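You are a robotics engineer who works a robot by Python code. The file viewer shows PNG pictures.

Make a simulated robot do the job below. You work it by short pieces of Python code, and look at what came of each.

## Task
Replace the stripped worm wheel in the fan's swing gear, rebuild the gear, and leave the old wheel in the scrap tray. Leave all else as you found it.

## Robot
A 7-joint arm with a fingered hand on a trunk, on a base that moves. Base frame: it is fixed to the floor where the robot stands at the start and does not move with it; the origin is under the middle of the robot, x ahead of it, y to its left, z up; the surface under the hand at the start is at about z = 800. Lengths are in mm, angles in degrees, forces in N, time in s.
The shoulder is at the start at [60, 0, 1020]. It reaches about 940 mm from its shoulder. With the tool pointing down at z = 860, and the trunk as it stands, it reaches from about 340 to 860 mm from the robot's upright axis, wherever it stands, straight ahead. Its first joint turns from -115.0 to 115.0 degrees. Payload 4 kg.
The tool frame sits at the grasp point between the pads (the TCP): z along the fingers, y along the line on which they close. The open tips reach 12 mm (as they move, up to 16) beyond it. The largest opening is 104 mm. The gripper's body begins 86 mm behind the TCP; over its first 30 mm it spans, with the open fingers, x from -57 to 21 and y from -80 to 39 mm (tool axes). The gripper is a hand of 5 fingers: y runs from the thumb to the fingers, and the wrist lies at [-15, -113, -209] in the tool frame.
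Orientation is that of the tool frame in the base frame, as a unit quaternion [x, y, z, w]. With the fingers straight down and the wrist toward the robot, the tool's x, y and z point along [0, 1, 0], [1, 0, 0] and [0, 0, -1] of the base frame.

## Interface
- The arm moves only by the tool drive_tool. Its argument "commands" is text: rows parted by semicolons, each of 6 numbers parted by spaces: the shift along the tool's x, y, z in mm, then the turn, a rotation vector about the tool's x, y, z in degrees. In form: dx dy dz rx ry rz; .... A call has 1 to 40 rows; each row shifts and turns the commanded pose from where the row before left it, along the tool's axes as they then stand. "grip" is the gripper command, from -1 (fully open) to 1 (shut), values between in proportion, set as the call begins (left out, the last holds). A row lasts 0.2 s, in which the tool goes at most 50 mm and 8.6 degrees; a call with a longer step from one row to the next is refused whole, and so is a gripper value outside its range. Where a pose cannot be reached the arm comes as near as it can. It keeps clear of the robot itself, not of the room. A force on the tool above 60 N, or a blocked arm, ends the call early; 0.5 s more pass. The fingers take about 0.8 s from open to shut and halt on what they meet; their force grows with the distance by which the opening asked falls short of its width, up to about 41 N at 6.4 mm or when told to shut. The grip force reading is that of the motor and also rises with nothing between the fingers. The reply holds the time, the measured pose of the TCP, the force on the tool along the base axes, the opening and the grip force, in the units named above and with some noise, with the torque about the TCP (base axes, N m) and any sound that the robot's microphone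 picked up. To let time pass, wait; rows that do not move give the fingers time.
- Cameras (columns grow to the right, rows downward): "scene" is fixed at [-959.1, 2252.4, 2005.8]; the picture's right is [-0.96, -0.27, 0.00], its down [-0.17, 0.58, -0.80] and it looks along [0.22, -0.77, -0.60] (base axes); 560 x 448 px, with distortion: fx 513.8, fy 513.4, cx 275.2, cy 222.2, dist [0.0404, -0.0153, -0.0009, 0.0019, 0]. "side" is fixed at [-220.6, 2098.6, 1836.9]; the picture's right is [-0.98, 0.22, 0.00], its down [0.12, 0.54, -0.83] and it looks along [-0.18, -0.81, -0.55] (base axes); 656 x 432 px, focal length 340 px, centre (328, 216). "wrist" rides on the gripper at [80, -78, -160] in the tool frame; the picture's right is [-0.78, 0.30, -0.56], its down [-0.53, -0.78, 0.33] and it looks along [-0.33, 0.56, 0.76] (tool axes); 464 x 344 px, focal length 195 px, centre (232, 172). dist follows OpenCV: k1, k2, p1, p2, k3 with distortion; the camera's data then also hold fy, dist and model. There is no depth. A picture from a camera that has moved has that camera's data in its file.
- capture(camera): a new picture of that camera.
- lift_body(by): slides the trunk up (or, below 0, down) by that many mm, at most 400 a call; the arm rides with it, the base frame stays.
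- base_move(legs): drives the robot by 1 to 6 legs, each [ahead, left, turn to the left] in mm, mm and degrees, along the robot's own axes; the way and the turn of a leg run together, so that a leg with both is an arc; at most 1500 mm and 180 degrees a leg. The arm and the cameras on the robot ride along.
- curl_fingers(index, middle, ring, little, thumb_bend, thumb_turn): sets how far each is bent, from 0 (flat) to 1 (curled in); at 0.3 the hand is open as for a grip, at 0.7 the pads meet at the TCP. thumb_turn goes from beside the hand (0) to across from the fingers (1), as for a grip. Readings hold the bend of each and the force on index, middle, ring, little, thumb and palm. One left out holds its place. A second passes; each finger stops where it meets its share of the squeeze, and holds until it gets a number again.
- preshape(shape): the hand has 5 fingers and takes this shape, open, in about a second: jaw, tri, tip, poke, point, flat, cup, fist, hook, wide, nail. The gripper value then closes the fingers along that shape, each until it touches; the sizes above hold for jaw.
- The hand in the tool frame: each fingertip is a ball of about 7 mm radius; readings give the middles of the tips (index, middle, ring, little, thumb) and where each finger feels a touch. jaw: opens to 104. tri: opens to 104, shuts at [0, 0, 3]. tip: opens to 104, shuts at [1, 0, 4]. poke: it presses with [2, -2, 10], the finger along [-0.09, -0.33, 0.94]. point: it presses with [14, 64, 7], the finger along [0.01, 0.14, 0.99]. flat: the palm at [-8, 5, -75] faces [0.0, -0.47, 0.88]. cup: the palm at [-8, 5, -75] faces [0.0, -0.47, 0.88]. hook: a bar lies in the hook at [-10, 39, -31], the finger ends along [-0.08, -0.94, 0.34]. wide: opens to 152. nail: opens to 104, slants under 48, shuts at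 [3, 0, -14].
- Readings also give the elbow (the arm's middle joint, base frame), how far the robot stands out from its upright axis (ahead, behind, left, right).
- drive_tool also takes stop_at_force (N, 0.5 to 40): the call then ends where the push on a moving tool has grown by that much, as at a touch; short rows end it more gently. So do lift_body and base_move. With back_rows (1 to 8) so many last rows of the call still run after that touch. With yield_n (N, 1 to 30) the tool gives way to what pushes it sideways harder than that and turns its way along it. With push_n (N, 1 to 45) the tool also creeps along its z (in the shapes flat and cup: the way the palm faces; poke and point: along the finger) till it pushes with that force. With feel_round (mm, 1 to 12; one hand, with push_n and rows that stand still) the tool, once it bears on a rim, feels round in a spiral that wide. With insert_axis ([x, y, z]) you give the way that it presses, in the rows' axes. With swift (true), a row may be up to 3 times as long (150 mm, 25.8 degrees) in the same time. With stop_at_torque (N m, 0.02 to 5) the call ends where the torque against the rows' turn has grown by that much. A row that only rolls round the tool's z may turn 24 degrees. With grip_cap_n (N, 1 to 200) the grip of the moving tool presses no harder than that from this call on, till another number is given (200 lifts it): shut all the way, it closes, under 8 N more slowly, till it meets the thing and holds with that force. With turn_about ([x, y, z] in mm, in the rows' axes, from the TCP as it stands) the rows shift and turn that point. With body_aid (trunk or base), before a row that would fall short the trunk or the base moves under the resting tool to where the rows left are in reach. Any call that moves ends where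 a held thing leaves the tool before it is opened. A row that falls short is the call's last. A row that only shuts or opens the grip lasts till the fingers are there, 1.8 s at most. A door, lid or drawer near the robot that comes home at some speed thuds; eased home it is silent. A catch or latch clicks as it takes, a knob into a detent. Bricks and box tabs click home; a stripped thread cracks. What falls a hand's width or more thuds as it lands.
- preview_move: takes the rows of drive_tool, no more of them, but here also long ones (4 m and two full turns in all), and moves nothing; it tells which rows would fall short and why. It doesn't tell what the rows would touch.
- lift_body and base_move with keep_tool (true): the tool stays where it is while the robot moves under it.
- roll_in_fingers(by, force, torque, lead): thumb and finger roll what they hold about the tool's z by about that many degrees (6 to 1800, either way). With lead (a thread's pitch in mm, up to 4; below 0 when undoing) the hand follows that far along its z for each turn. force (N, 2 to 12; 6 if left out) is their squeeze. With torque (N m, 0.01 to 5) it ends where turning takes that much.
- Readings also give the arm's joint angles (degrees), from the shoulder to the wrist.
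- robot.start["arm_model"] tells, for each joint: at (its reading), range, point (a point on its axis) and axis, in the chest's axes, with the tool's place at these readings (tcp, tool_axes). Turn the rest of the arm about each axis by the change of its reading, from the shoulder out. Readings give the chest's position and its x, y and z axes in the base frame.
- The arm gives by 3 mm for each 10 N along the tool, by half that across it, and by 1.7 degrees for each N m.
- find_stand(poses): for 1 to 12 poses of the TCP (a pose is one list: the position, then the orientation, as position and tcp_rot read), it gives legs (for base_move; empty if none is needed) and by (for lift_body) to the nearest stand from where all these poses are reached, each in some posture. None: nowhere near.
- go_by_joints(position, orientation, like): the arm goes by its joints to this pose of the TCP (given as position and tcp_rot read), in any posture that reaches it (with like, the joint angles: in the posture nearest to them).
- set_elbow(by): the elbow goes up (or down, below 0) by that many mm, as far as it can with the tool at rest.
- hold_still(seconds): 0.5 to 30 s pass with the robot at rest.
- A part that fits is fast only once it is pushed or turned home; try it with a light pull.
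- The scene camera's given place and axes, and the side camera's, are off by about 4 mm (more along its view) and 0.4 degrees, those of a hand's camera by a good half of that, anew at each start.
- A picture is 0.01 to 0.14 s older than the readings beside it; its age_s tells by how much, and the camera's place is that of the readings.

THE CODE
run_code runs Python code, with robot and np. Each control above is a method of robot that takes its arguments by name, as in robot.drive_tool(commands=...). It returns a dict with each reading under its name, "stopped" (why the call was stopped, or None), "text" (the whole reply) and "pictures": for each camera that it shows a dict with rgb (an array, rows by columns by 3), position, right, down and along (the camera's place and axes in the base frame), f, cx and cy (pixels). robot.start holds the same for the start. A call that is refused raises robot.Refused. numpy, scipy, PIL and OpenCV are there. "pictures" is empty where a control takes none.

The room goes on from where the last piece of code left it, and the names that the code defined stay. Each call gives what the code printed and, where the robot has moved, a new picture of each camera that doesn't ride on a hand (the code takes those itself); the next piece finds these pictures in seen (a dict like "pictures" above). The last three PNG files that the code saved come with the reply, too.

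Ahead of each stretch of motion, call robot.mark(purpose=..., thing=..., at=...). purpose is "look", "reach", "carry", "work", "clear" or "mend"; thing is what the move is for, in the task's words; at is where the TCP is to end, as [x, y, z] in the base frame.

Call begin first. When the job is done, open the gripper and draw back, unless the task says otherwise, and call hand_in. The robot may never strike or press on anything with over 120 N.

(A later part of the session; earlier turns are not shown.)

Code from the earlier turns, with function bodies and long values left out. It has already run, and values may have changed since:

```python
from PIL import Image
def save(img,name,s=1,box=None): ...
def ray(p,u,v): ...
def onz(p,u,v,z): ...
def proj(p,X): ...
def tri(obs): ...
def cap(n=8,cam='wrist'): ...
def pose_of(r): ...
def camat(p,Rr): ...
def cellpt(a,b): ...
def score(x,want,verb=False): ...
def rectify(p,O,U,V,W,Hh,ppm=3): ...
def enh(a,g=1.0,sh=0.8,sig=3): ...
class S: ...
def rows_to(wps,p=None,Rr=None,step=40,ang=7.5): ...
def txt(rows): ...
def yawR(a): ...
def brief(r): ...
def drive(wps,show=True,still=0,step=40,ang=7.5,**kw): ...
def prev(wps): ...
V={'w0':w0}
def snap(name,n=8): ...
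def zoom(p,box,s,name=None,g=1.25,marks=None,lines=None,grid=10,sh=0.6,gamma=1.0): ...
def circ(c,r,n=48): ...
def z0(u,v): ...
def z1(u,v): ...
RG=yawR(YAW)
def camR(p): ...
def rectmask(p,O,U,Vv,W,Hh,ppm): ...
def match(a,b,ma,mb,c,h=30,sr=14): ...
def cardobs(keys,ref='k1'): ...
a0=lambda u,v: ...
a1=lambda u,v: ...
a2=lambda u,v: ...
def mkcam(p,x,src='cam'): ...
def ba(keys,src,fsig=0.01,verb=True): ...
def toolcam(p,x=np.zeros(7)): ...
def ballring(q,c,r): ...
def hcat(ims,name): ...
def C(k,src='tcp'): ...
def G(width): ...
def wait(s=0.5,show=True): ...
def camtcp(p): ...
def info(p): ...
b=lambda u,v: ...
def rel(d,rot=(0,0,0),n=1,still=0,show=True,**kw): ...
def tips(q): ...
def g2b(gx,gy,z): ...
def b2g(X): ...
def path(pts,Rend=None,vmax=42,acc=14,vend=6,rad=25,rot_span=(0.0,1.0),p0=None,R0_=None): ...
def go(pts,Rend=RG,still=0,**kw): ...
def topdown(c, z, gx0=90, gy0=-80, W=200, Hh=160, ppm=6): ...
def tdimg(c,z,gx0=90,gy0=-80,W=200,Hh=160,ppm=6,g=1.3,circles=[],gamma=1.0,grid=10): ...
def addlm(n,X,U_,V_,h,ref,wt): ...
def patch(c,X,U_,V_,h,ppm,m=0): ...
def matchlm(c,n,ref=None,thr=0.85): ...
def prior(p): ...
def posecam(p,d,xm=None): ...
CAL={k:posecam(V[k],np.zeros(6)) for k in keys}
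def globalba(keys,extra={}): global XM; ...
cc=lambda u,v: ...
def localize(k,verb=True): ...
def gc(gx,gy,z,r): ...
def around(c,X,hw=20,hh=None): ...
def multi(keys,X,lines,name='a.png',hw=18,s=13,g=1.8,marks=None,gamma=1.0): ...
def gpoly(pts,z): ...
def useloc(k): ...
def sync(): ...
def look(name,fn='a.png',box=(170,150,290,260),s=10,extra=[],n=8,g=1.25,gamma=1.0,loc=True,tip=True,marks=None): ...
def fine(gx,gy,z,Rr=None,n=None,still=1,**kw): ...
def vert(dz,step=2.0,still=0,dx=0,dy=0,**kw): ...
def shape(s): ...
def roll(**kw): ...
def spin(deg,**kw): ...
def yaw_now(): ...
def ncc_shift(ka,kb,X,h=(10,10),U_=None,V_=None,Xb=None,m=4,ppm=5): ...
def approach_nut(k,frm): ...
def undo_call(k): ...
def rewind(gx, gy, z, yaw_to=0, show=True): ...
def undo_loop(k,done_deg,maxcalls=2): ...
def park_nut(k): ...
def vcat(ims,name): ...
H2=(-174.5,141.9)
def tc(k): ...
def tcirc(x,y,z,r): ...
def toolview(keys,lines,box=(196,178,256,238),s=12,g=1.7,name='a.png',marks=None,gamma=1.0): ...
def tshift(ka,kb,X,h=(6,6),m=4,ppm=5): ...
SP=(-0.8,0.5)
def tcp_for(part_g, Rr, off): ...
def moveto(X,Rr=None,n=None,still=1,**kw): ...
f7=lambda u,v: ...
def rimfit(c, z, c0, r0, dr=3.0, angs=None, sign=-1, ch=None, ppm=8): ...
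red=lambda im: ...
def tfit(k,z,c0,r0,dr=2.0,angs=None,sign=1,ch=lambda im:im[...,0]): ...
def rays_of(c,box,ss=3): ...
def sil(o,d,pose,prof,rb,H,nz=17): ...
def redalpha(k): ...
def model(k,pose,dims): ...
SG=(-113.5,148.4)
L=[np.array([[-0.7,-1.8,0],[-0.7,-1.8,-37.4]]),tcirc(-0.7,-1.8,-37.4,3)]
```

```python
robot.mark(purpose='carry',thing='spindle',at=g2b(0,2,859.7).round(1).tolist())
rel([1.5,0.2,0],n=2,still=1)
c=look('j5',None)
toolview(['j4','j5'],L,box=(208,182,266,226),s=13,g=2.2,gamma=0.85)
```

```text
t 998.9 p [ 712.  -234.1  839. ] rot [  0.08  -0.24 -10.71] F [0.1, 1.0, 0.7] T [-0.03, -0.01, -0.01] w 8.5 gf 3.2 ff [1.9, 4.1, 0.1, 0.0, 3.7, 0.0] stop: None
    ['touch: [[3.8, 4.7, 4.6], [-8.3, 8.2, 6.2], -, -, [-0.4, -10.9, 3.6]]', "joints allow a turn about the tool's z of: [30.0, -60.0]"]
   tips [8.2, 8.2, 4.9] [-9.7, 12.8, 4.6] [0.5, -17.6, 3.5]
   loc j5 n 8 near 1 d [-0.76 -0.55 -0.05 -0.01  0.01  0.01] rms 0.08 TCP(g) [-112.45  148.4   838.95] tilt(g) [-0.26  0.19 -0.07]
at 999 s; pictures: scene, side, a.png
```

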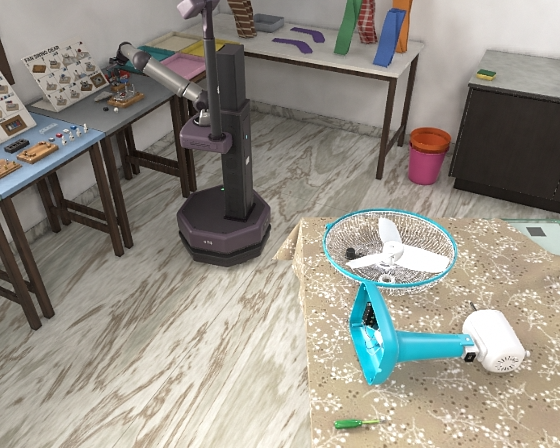

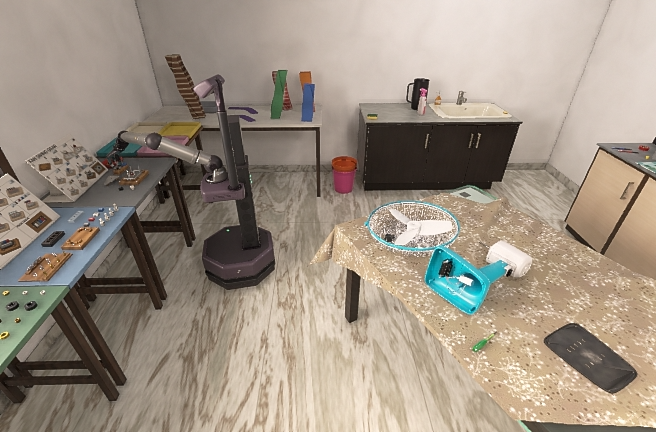

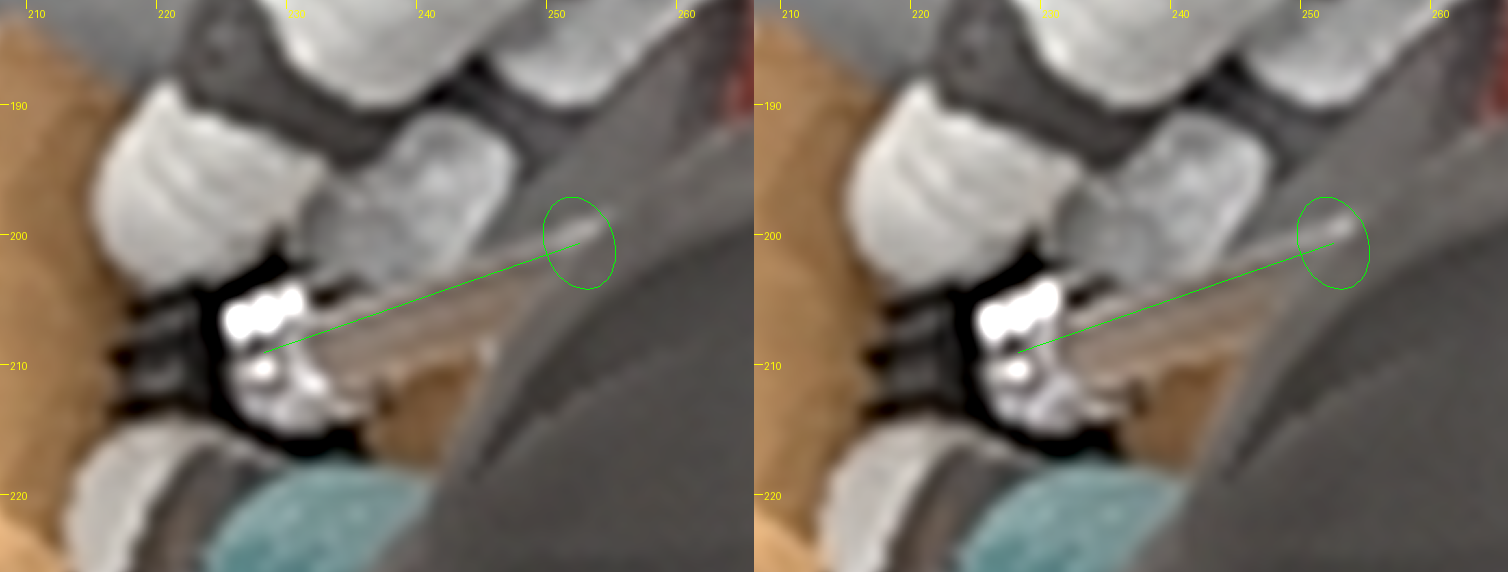

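```python
rel([1.8,0.0,0],n=2,still=2)
c=look('j6',None)
toolview(['j5','j6'],L,box=(208,182,266,226),s=13,g=2.2,gamma=0.85)
```

```text
t 999.8 p [ 711.1 -232.2  839.8] rot [  0.08  -0.08 -10.71] F [0.9, -1.0, 0.4] T [-0.02, 0.03, 0.01] w 8.3 gf 3.0 ff [1.4, 3.1, 0.0, 0.1, 3.7, 0.1] stop: None
    ['mean force: [-0.37, -0.46, 0.05]', 'touch: [[3.5, 3.7, 3.7], [-6.9, 7.9, 3.8], -, -, [-0.8, -10.9, 3.5]]', "joints allow a turn about the tool's z of: [30.0, -60.0]"]
   tips [8.3, 7.5, 3.5] [-9.7, 12.8, 4.6] [0.5, -17.6, 3.5]
   loc j6 n 8 near 1 d [ 0.48  0.1  -0.59 -0.01  0.    0.01] rms 0.09 TCP(g) [-109.88  148.26  839.21] tilt(g) [-0.12  0.19 -0.05]
at 1000 s; pictures: scene, side, a.png
```

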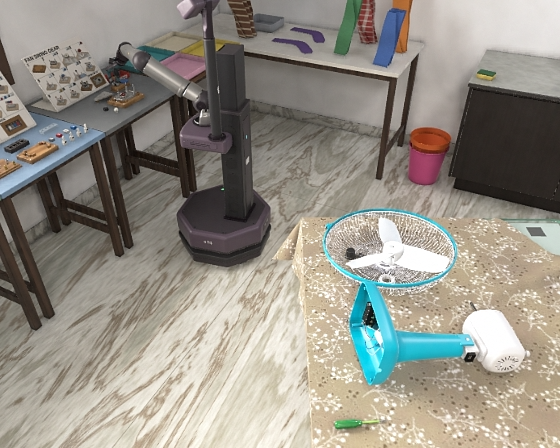

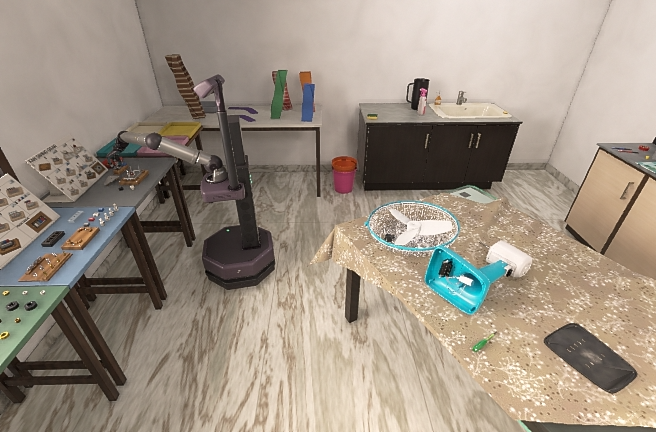

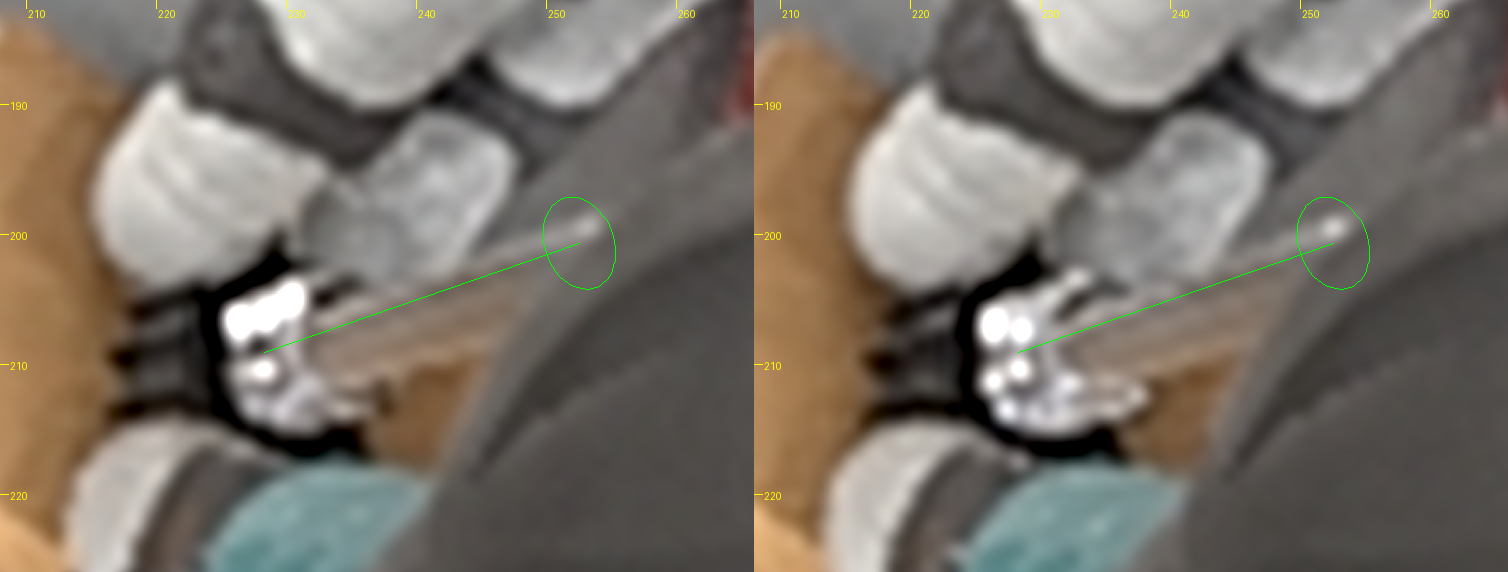

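```python
OFFS=np.array([-2.3,-2.4,0])
sync();g0=b2g(S.p)
r=drive([(g2b(g0[0]-1.0,g0[1],845),None,3),(g2b(g0[0]-1.0,g0[1],862),None,6)])
c=look('j7',None)
r=go([g2b(g0[0]-1,g0[1],925),tcp_for((*SP,930),RG,OFFS),tcp_for((*SP,895),RG,OFFS)],RG,rad=35,vmax=36,acc=12,vend=4,still=1)
c=look('j8',None)
print('want',b2g(tcp_for((*SP,895),RG,OFFS)))
toolview(['d4','j7','j8'],L,box=(208,182,266,226),s=9,g=2.0,gamma=0.85)
```

```text
t 1001.3 p [ 711.5 -231.9  863.2] rot [  0.08  -0.08 -10.71] F [-1.1, -1.1, 0.0] T [0.0, -0.02, -0.03] w 8.3 gf 3.0 ff [1.6, 2.9, 0.0, 0.0, 3.7, 0.0] stop: None
    ['touch: [[2.7, 5.5, 4.1], [-6.4, 7.9, 3.9], -, -, [-1.4, -10.9, 3.6]]', "joints allow a turn about the tool's z of: [30.0, -60.0]"]
   loc j7 n 10 near 1 d [-0.34 -1.1  -1.06 -0.01  0.   -0.  ] rms 0.09 TCP(g) [-110.84  148.01  862.14] tilt(g) [-0.22  0.26 -0.11]
t 1003.8 p [590.5 -95.2 895.4] rot [  0.     0.16 -10.87] F [-0.7, -0.6, 0.4] T [-0.01, -0.01, 0.01] w 9.0 gf 3.2 ff [1.1, 3.4, 0.0, 0.1, 3.9, 0.0] stop: None
    ['touch: [[3.9, 4.4, 3.5], [-7.8, 7.9, 3.9], -, -, [-2.8, -11.4, 2.9]]', "joints allow a turn about the tool's z of: [30.0, -120.0]"]
   loc j8 n 39 near 17 d [ 0.07  0.5  -0.94  0.   -0.07  0.05] rms 0.28 TCP(g) [  2.66   3.85 894.46] tilt(g) [ 0.1  -0.01 -0.08]
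want [  1.5   2.9 895. ]
at 1004 s; pictures: scene, side, a.png
```

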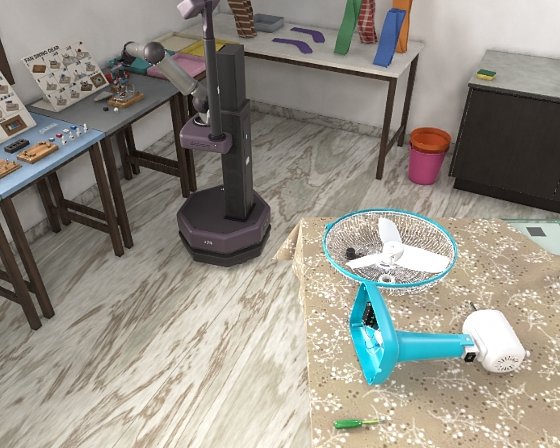

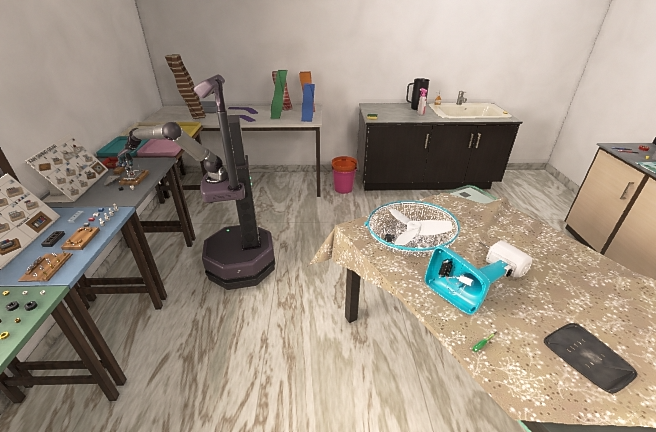

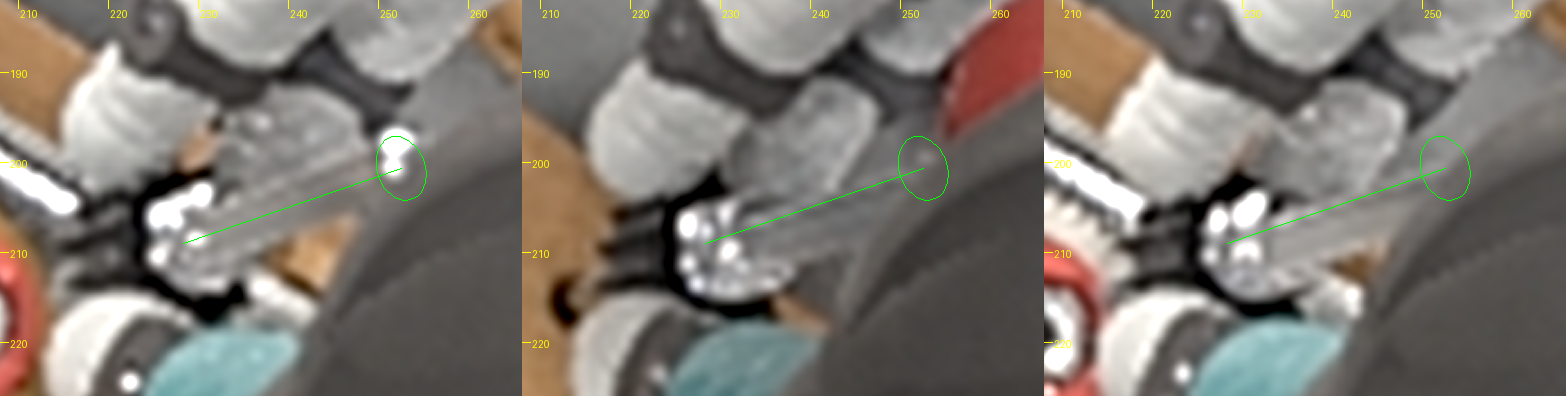

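```python
def shaftlines(k,x,y,tx=0,ty=0,r_=2.6,z0=-6,z1=-37.4):
    o=np.array(tc(k)['position']);d=np.array([x,y])-o[:2];n=np.array([-d[1],d[0]])/np.linalg.norm(d)
    out=[]
    for s_ in(-1,1):
        out.append(np.array([[x+s_*r_*n[0]-tx*z,y+s_*r_*n[1]-ty*z,z] for z in(z0,z1)]))
    return out+[tcirc(x,y,0,9.3),tcirc(x-tx*z1,y-ty*z1,z1,r_),tcirc(x,y,-2,4.8)]
ims=[]
for k,x,y in [('d1',-0.7,-1.7),('d4',-0.9,-1.7),('j2',-0.5,-3),('j8',-2.5,-2.5)]:
    ims.append(np.array(zoom(tc(k),(212,192,260,222),15,g=1.8,lines=shaftlines(k,x,y),gamma=0.9)))
Image.fromarray(np.vstack([np.hstack(ims[:2]),np.hstack(ims[2:])])).save('a.png')
```

```text
at 1004 s; pictures: a.png
```

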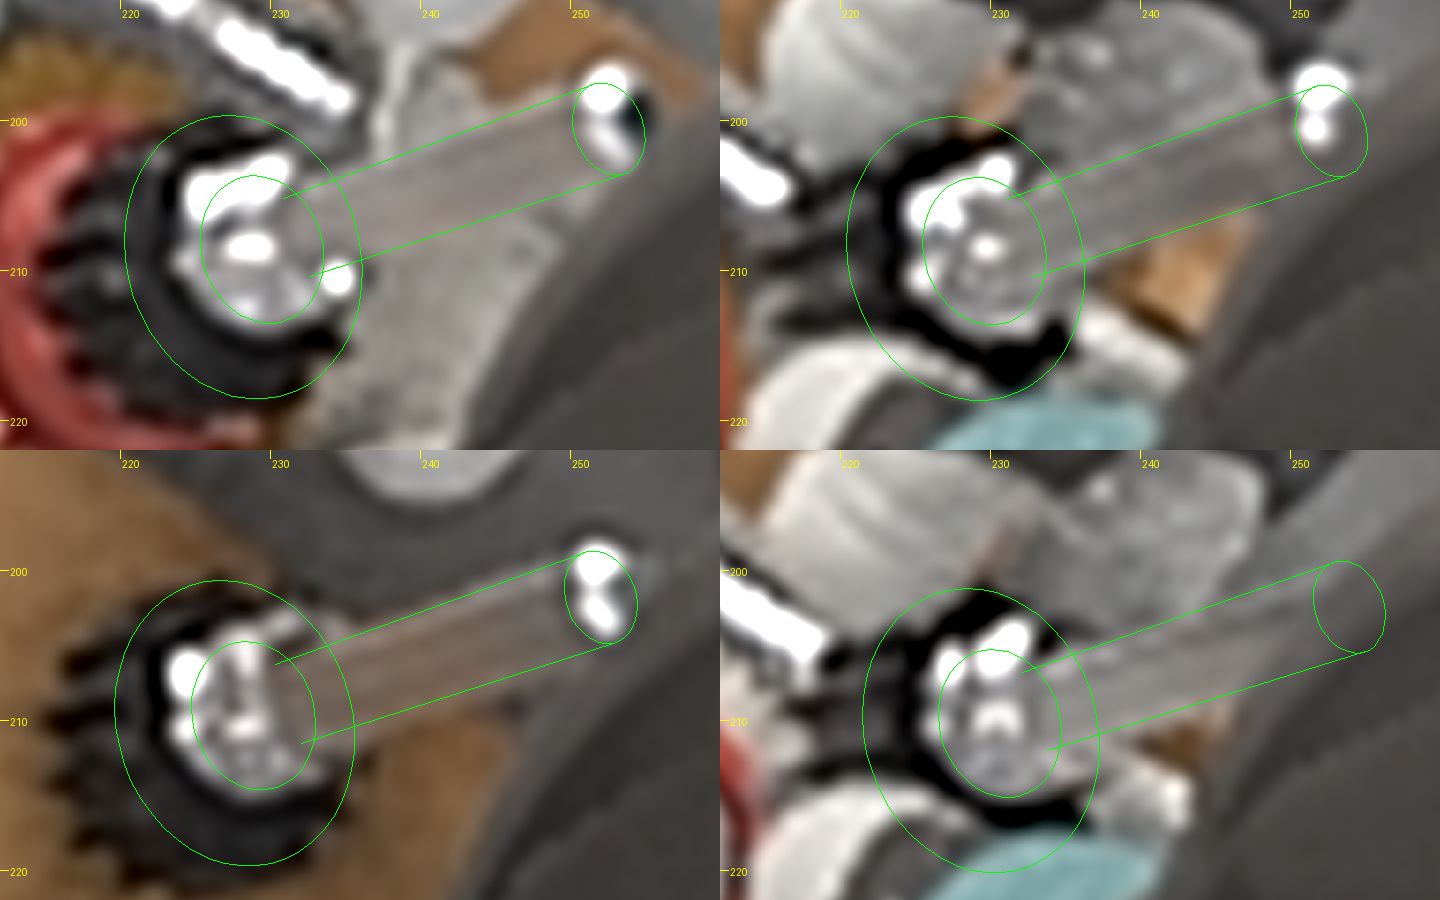

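```python
ST=(1.45,2.75)
fine(*ST,874.5,RG,n=5)
c=look('j9','a.png',box=(190,170,270,240),s=12,extra=[gc(*SP,845.4,3),gc(*SP,848,11)],g=1.4)
```

```text
t 1005.4 p [587.9 -96.  874.9] rot [  0.     0.16 -10.71] F [0.3, -0.1, -0.2] T [0.01, -0.02, -0.01] w 9.0 gf 3.0 ff [1.1, 3.4, 0.0, 0.1, 4.0, 0.0] stop: None
    ['touch: [[4.3, 3.9, 3.0], [-8.2, 7.9, 4.0], -, -, [-1.8, -11.8, 3.4]]', "joints allow a turn about the tool's z of: [30.0, -130.0]"]
   loc j9 n 34 near 16 d [ 0.22  0.12 -0.01 -0.01 -0.08  0.1 ] rms 0.34 TCP(g) [  1.04   1.65 874.89] tilt(g) [0.11 0.03 0.03]
at 1005 s; pictures: scene, side, a.png
```

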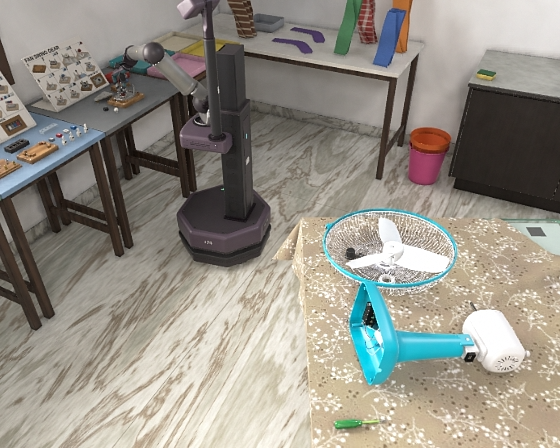

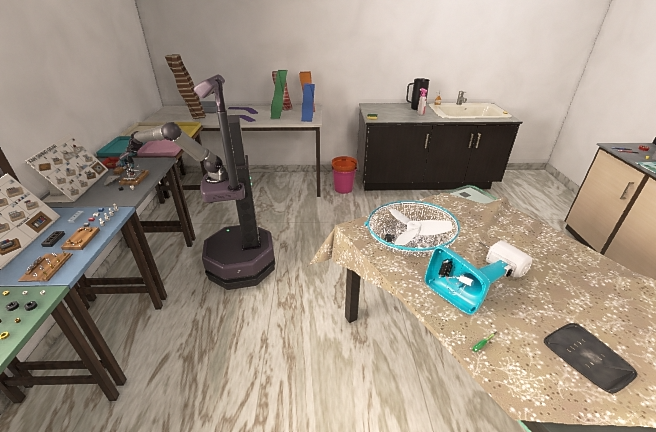

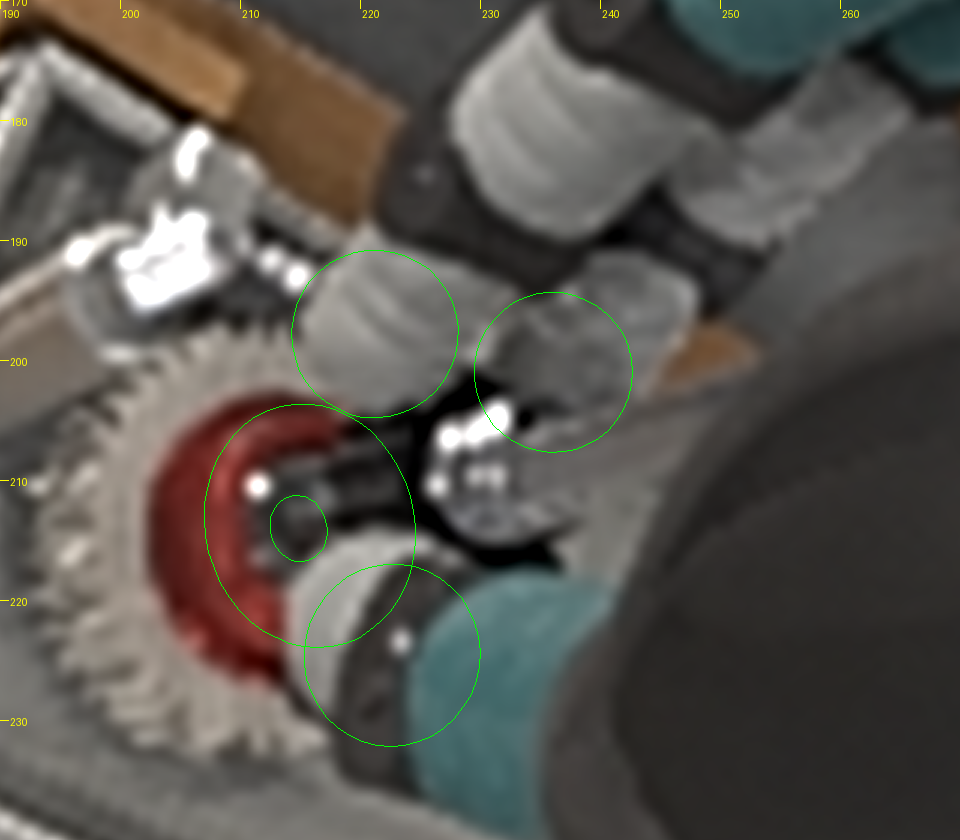

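```python
sync()
r=drive([(g2b(1.45,2.8,873),None,0.9),(g2b(1.45,2.8,857.5),None,1.0)],stop_at_force=2)
c=look('j10',None)
toolview(['d2','j10'],[tcirc(-2.5,-2.5,0,9.3)],box=(196,178,262,236),s=11,g=1.6)
```

```text
t 1009.3 p [589.  -95.2 862. ] rot [  0.     0.32 -10.71] F [-1.4, 1.4, -0.4] T [-0.01, -0.03, 0.03] w 9.0 gf 3.8 ff [1.3, 3.1, 0.0, 0.0, 4.9, 0.0] stop: stopped in row 17: the force on the tool changed by as much as was asked; the commanded pose now lies on the row's line, as far along as the tool got
    ['touch: [[4.3, 4.2, 3.5], [-8.4, 6.5, 4.2], -, -, [-1.2, -10.9, 3.9]]', "joints allow a turn about the tool's z of: [30.0, -130.0]", "stopped in row 17: the force on the tool changed by as much as was asked; the commanded pose now lies on the row's line, as far along as the tool got"]
   loc j10 n 32 near 16 d [ 0.38 -0.49 -0.57  0.04 -0.01  0.04] rms 0.45 TCP(g) [  1.46   2.86 861.43] tilt(g) [ 0.15 -0.01 -0.05]
at 1009 s; pictures: scene, side, a.png
```

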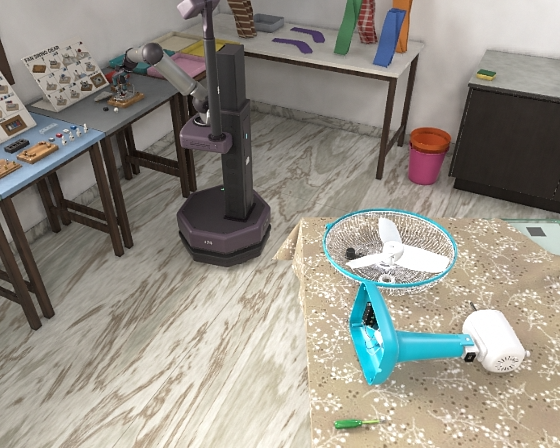

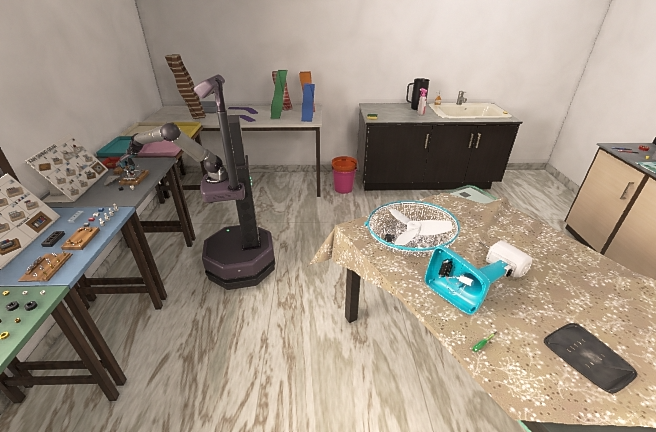

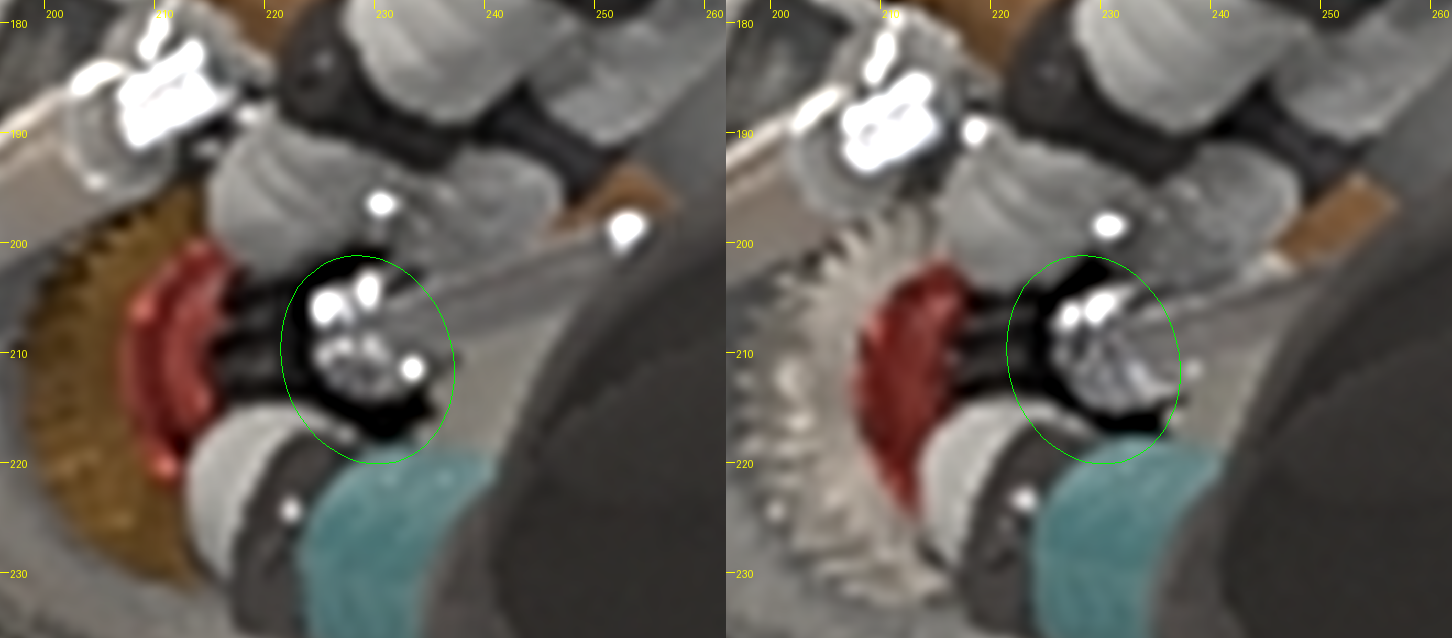

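```python
sync()
r=drive([(g2b(1.7,2.3,860.8),None,0.9),(g2b(1.7,2.3,857),None,0.6)],stop_at_force=2.5)
r=wait(0.5)
c=look('j11',None)
toolview(['d2','j11'],[tcirc(-2.5,-2.5,0,9.3)],box=(196,178,262,236),s=11,g=1.6)
```

```text
t 1011.5 p [588.1 -94.2 861.6] rot [  0.     0.32 -10.71] F [-0.8, 1.2, 1.4] T [0.04, 0.04, 0.01] w 8.8 gf 4.1 ff [0.9, 4.2, 0.0, 0.1, 5.2, 0.1] stop: stopped in row 8: the force on the tool changed by as much as was asked; the commanded pose now lies on the row's line, as far along as the tool got
    ['touch: [[4.2, 3.6, 3.5], [-7.6, 7.0, 3.6], -, -, [-2.4, -11.0, 3.4]]', "joints allow a turn about the tool's z of: [30.0, -130.0]", "stopped in row 8: the force on the tool changed by as much as was asked; the commanded pose now lies on the row's line, as far along as the tool got"]
t 1012.0 p [588.2 -94.4 861.6] rot [  0.     0.32 -10.71] F [-0.8, 0.0, 1.2] T [0.03, 0.01, 0.02] w 10.2 gf 2.5 ff [1.2, 3.8, 0.1, 0.0, 4.2, 0.1] stop: None
    ['mean force: [-0.31, 0.12, 0.4]', 'touch: [[4.3, 4.5, 4.3], [-6.7, 8.6, 4.6], -, -, [-1.9, -11.9, 2.3]]']
   tips [8.9, 6.9, 4.3] [0.1, -17.0, 3.7] bend [0.69, 0.65, 0.99, 1.0, 0.63, 1.0]
   loc j11 n 30 near 14 d [ 1.13 -0.6  -0.81  0.01  0.03  0.06] rms 0.34 TCP(g) [  2.14   2.68 860.79] tilt(g) [ 0.13  0.01 -0.01]
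at 1012 s; pictures: scene, side, a.png
```

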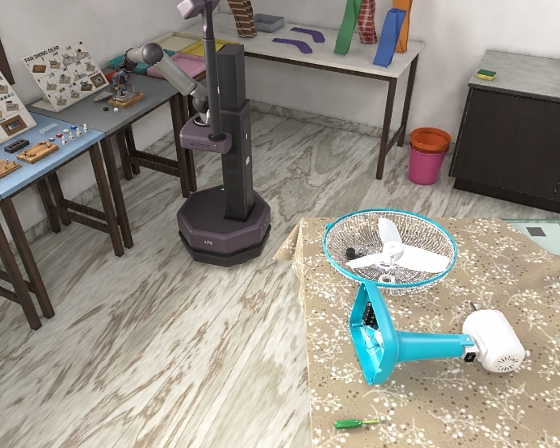

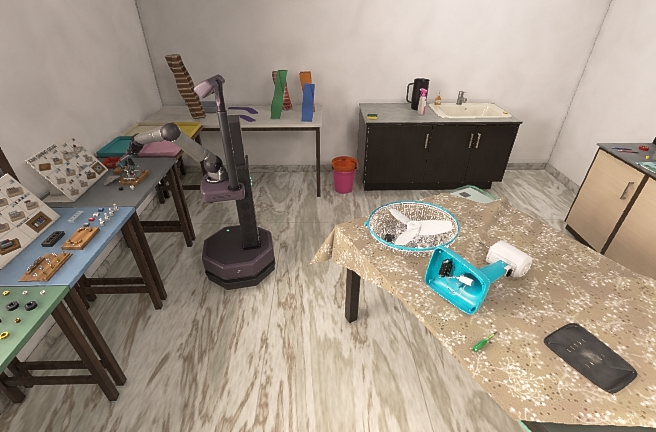

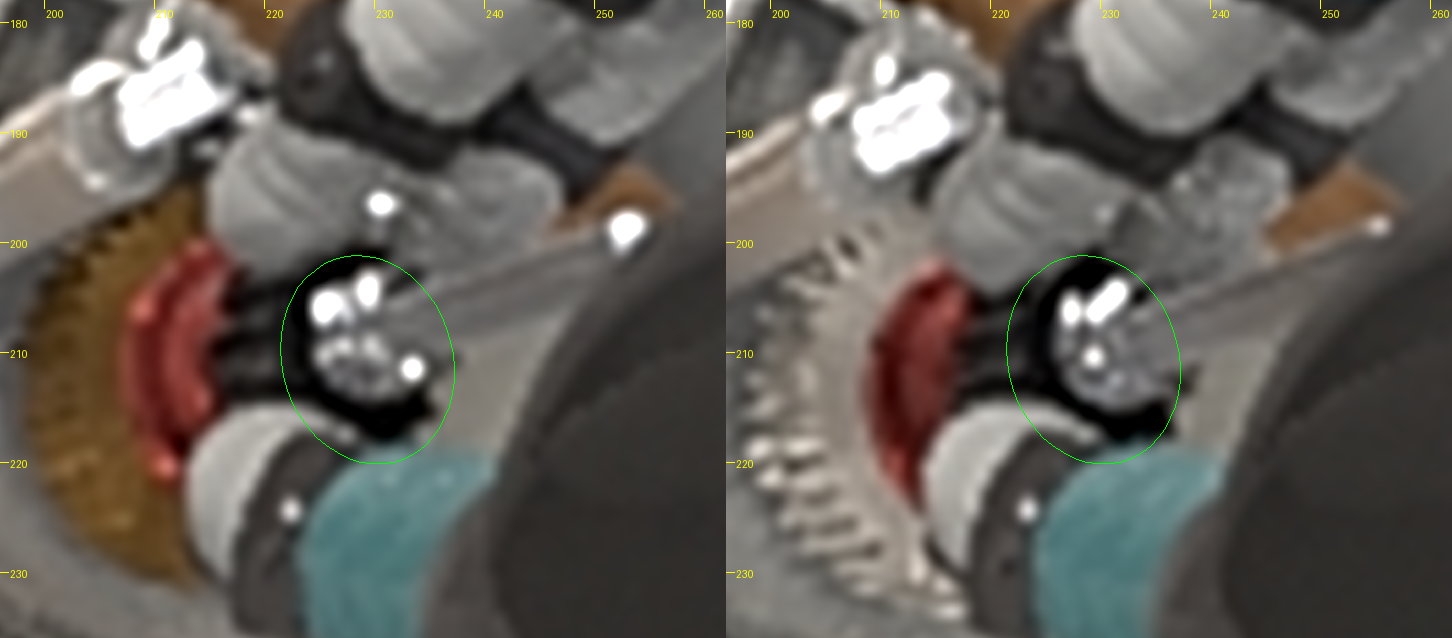

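```python
robot.mark(purpose='clear',thing='spindle',at=g2b(1.5,2.5,920).round(1).tolist())
rel([0,0,0],still=1,grip=G(42))
c=look('j12',None)
for X,h in [((*SP,861),(6,6)),((*SP,896),(4,4)),((SP[0]+9,SP[1]-9,845),(6,6)),((30.9,0.5,875),(6,6))]:
    print(X,ncc_shift('d1','j12',g2b(*X),h))
ims=[zoom(CAL[k],(196,178,262,236),11,g=1.6,lines=[gc(*SP,859.5,9.3),gc(*SP,897,2.6),gc(*SP,848,11.3)]) for k in('d1','j12')]
hcat(ims,'a.png')
```

```text
t 1013.7 p [589.8 -93.9 860.9] rot [  0.     0.32 -10.71] F [0.4, 0.0, -0.1] T [0.05, 0.0, 0.01] w 42.3 gf 0.0 ff [0.0, 0.0, 0.0, 0.0, 0.1, 0.1] stop: None
    ['mean force: [-0.13, -0.16, 0.09]', "joints allow a turn about the tool's z of: [30.0, -130.0]"]
   tips [9.1, 27.8, 4.1] [-8.7, 27.9, 4.2] [0.2, -28.6, 3.3]
   loc j12 n 30 near 14 d [-0.41 -0.79 -0.97  0.04 -0.03 -0.02] rms 0.55 TCP(g) [  2.45   2.69 859.93] tilt(g) [ 0.08 -0.02 -0.06]
(-0.8, 0.5, 861) [0.23 0.01 0.92]
(-0.8, 0.5, 896) [-0.42  0.22  0.87]
(8.2, -8.5, 845) [-0.3  -0.52  0.54]
(30.9, 0.5, 875) [-0.04 -0.29  0.92]
at 1014 s; pictures: scene, side, a.png
```

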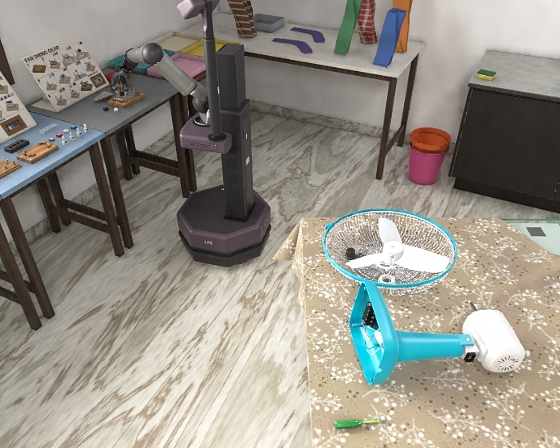

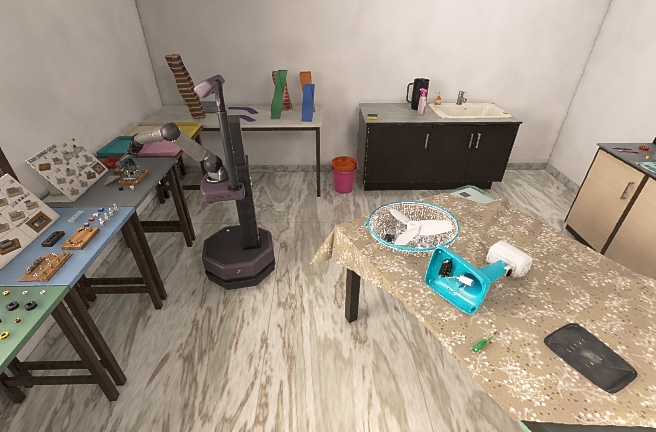

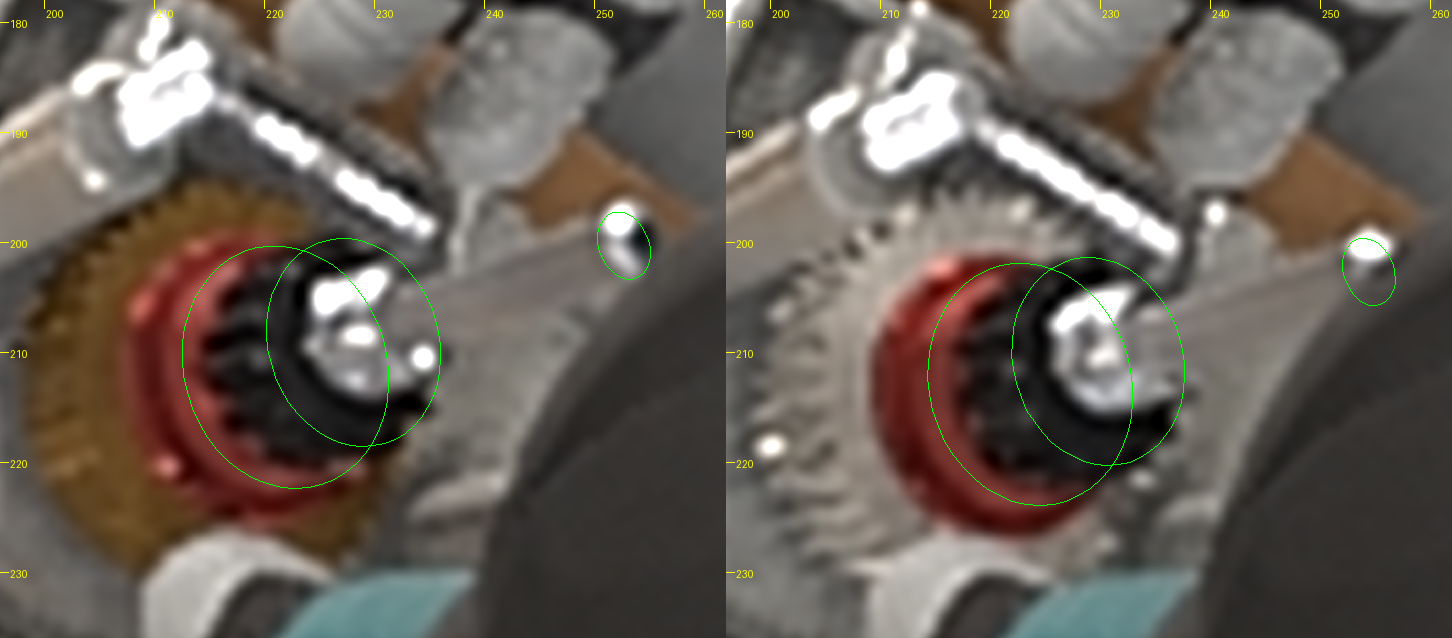

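```python
ks=['b0','b1','b2','b3','b4','b5','b6','b7','b8','b9']
for k in ks: print(k,b2g(CAL[k]['tcp'][0]),(RG.inv()*CAL[k]['tcp'][1]).as_rotvec(degrees=True),V[k]['r']['width'],V[k]['r']['fingertips'][0],V[k]['r']['fingertips'][1],V[k]['r']['fingertips'][4],V[k]['r']['finger forces'])
ims=[zoom(tc(k),(186,165,266,245),4.5,g=1.5) for k in ['b1','b2','b3','b4','b5','b7','b8','b9']]
a_=np.vstack([np.hstack([np.array(i) for i in ims[:4]]),np.hstack([np.array(i) for i in ims[4:]])]);Image.fromarray(a_).save('a.png')
sync();prev([(g2b(1.5,2.5,920),RG),(g2b(-175.85,143,915),RG),(g2b(-175.85,143,834),RG)])
```

```text
b0 [-34.07  -0.15 872.15] [-0.1  -0.11 -0.11] 68.6 [8.9, 40.8, 4.2] [-8.9, 41.7, 3.2] [0.1, -41.4, 3.4] [0.1, 0.0, 0.1, 0.0, 0.0, 0.0]
b1 [-36.85   1.17 858.02] [-0.19 -0.13 -0.12] 68.6 [8.9, 40.8, 4.2] [-8.9, 41.7, 3.2] [0.1, -41.4, 3.4] [0.1, 0.0, 1.5, 0.0, 0.0, 0.1]
b2 [-36.57   1.08 857.65] [-0.17 -0.05 -0.11] 42.9 [8.8, 26.8, 3.8] [-9.1, 26.8, 4.1] [0.1, -31.8, 3.1] [2.4, 2.3, 0.0, 0.0, 4.5, 0.1]
b3 [-35.59   0.94 865.99] [-0.15 -0.07 -0.12] 42.8 [8.8, 26.8, 3.8] [-9.1, 26.8, 4.1] [0.1, -31.8, 3.1] [2.6, 2.4, 0.1, 0.0, 4.4, 0.0]
b4 [-34.91   1.36 890.33] [-0.12 -0.04 -0.09] 43.2 [8.8, 26.8, 3.8] [-9.1, 26.8, 4.1] [0.1, -31.8, 3.1] [2.1, 2.5, 0.0, 0.0, 4.5, 0.0]
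b5 [-174.26  141.59  891.84] [-0.07 -0.05 -0.07] 42.4 [8.8, 26.8, 3.8] [-9.1, 26.8, 4.1] [0.1, -31.8, 3.1] [2.3, 2.2, 0.0, 0.1, 4.4, 0.1]
b6 [-176.12  142.09  864.37] [0.17 0.31 0.29] 42.4 [8.8, 26.8, 3.8] [-9.1, 26.8, 4.1] [0.1, -31.8, 3.1] [2.2, 2.3, 0.0, 0.1, 4.4, 0.0]
b7 [-175.78  142.78  857.4 ] [ 0.   -0.27 -0.3 ] 42.4 [8.8, 26.8, 3.8] [-9.1, 26.8, 4.1] [0.1, -31.8, 3.1] [2.4, 1.9, 0.0, 0.1, 4.2, 0.0]
b8 [-175.85  142.99  834.72] [ 0.01 -0.22 -0.32] 42.2 [8.8, 26.8, 3.8] [-9.1, 26.8, 4.1] [0.1, -31.8, 3.1] [2.6, 2.1, 0.0, 0.0, 4.4, 0.0]
b9 [-176.19  142.91  834.82] [ 0.04 -0.23 -0.3 ] 66.5 [8.9, 40.1, 3.4] [-9.2, 39.8, 3.8] [-0.4, -41.2, 2.6] [0.0, 0.1, 0.1, 0.0, 0.1, 0.0]
every row is in reach
fingertips at the last pose, as now bent (base frame): [[722.0, -294.0, 831.0], [718.0, -312.0, 831.0], [681.0, -320.0, 891.0], [677.0, -332.0, 897.0], [663.0, -292.0, 832.0]]
at 1014 s; pictures: scene, side, a.png
```

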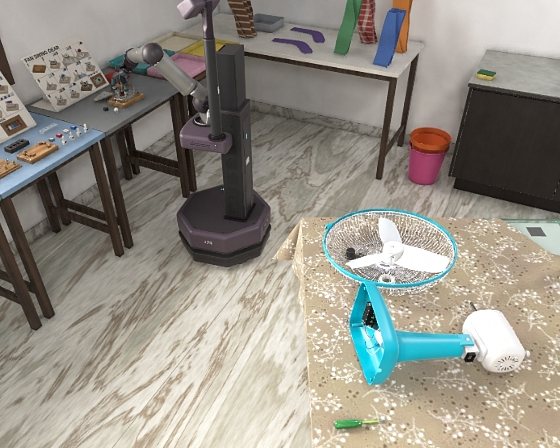

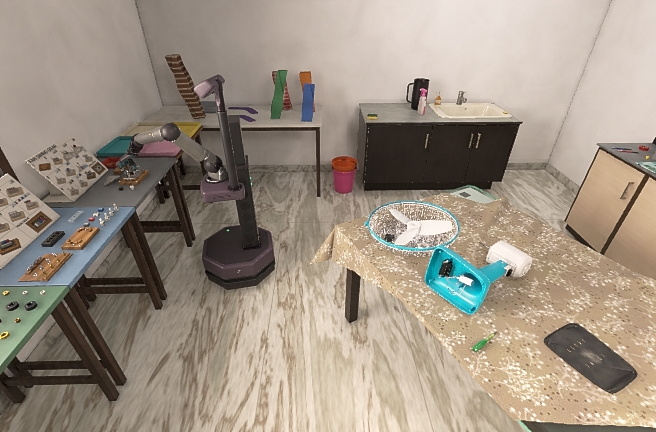

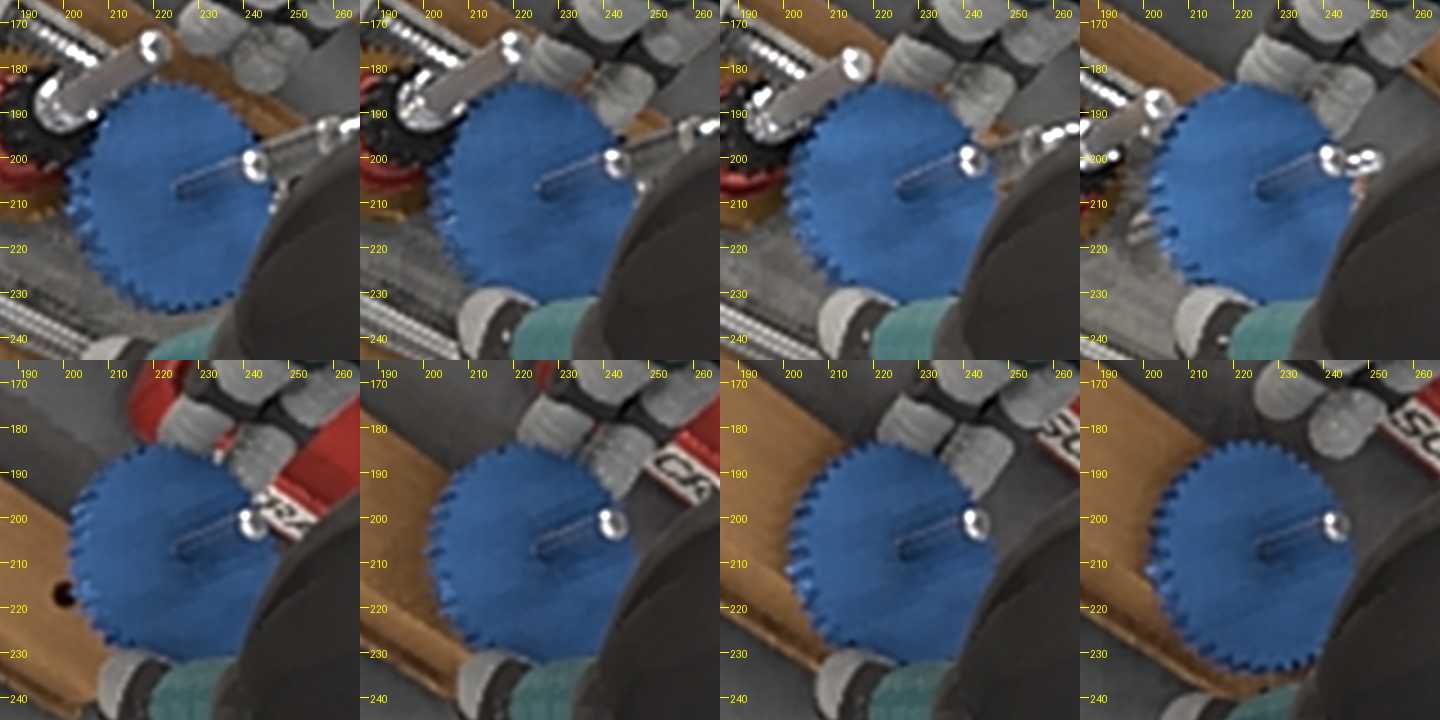

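```python
BGH=(-175.9,142.9)
robot.mark(purpose='reach',thing='blue gear',at=g2b(*BGH,835.6).round(1).tolist())
r=go([g2b(2.2,2.6,940),g2b(*BGH,915),g2b(*BGH,852)],RG,rad=28,vend=4,still=1,grip=G(66))
c=look('m0','a.png',box=(170,150,280,260),s=8,extra=[gc(*H2,835,25.4)],g=1.4)
```

```text
t 1016.6 p [ 692.5 -298.9  854.1] rot [ -0.08   0.24 -11.2 ] F [-1.0, 1.1, -0.4] T [0.01, 0.01, 0.0] w 64.6 gf 0.1 ff [0.0, 0.0, 0.1, 0.0, 0.0, 0.0] stop: None
    ["joints allow a turn about the tool's z of: [30.0, -50.0]"]
   loc m0 n 5 near 2 d [ 0.27  1.27 -1.59 -0.   -0.01 -0.01] rms 0.21 TCP(g) [-177.77  141.94  852.51] tilt(g) [ 0.14 -0.    0.46]
at 1017 s; pictures: scene, side, a.png
```

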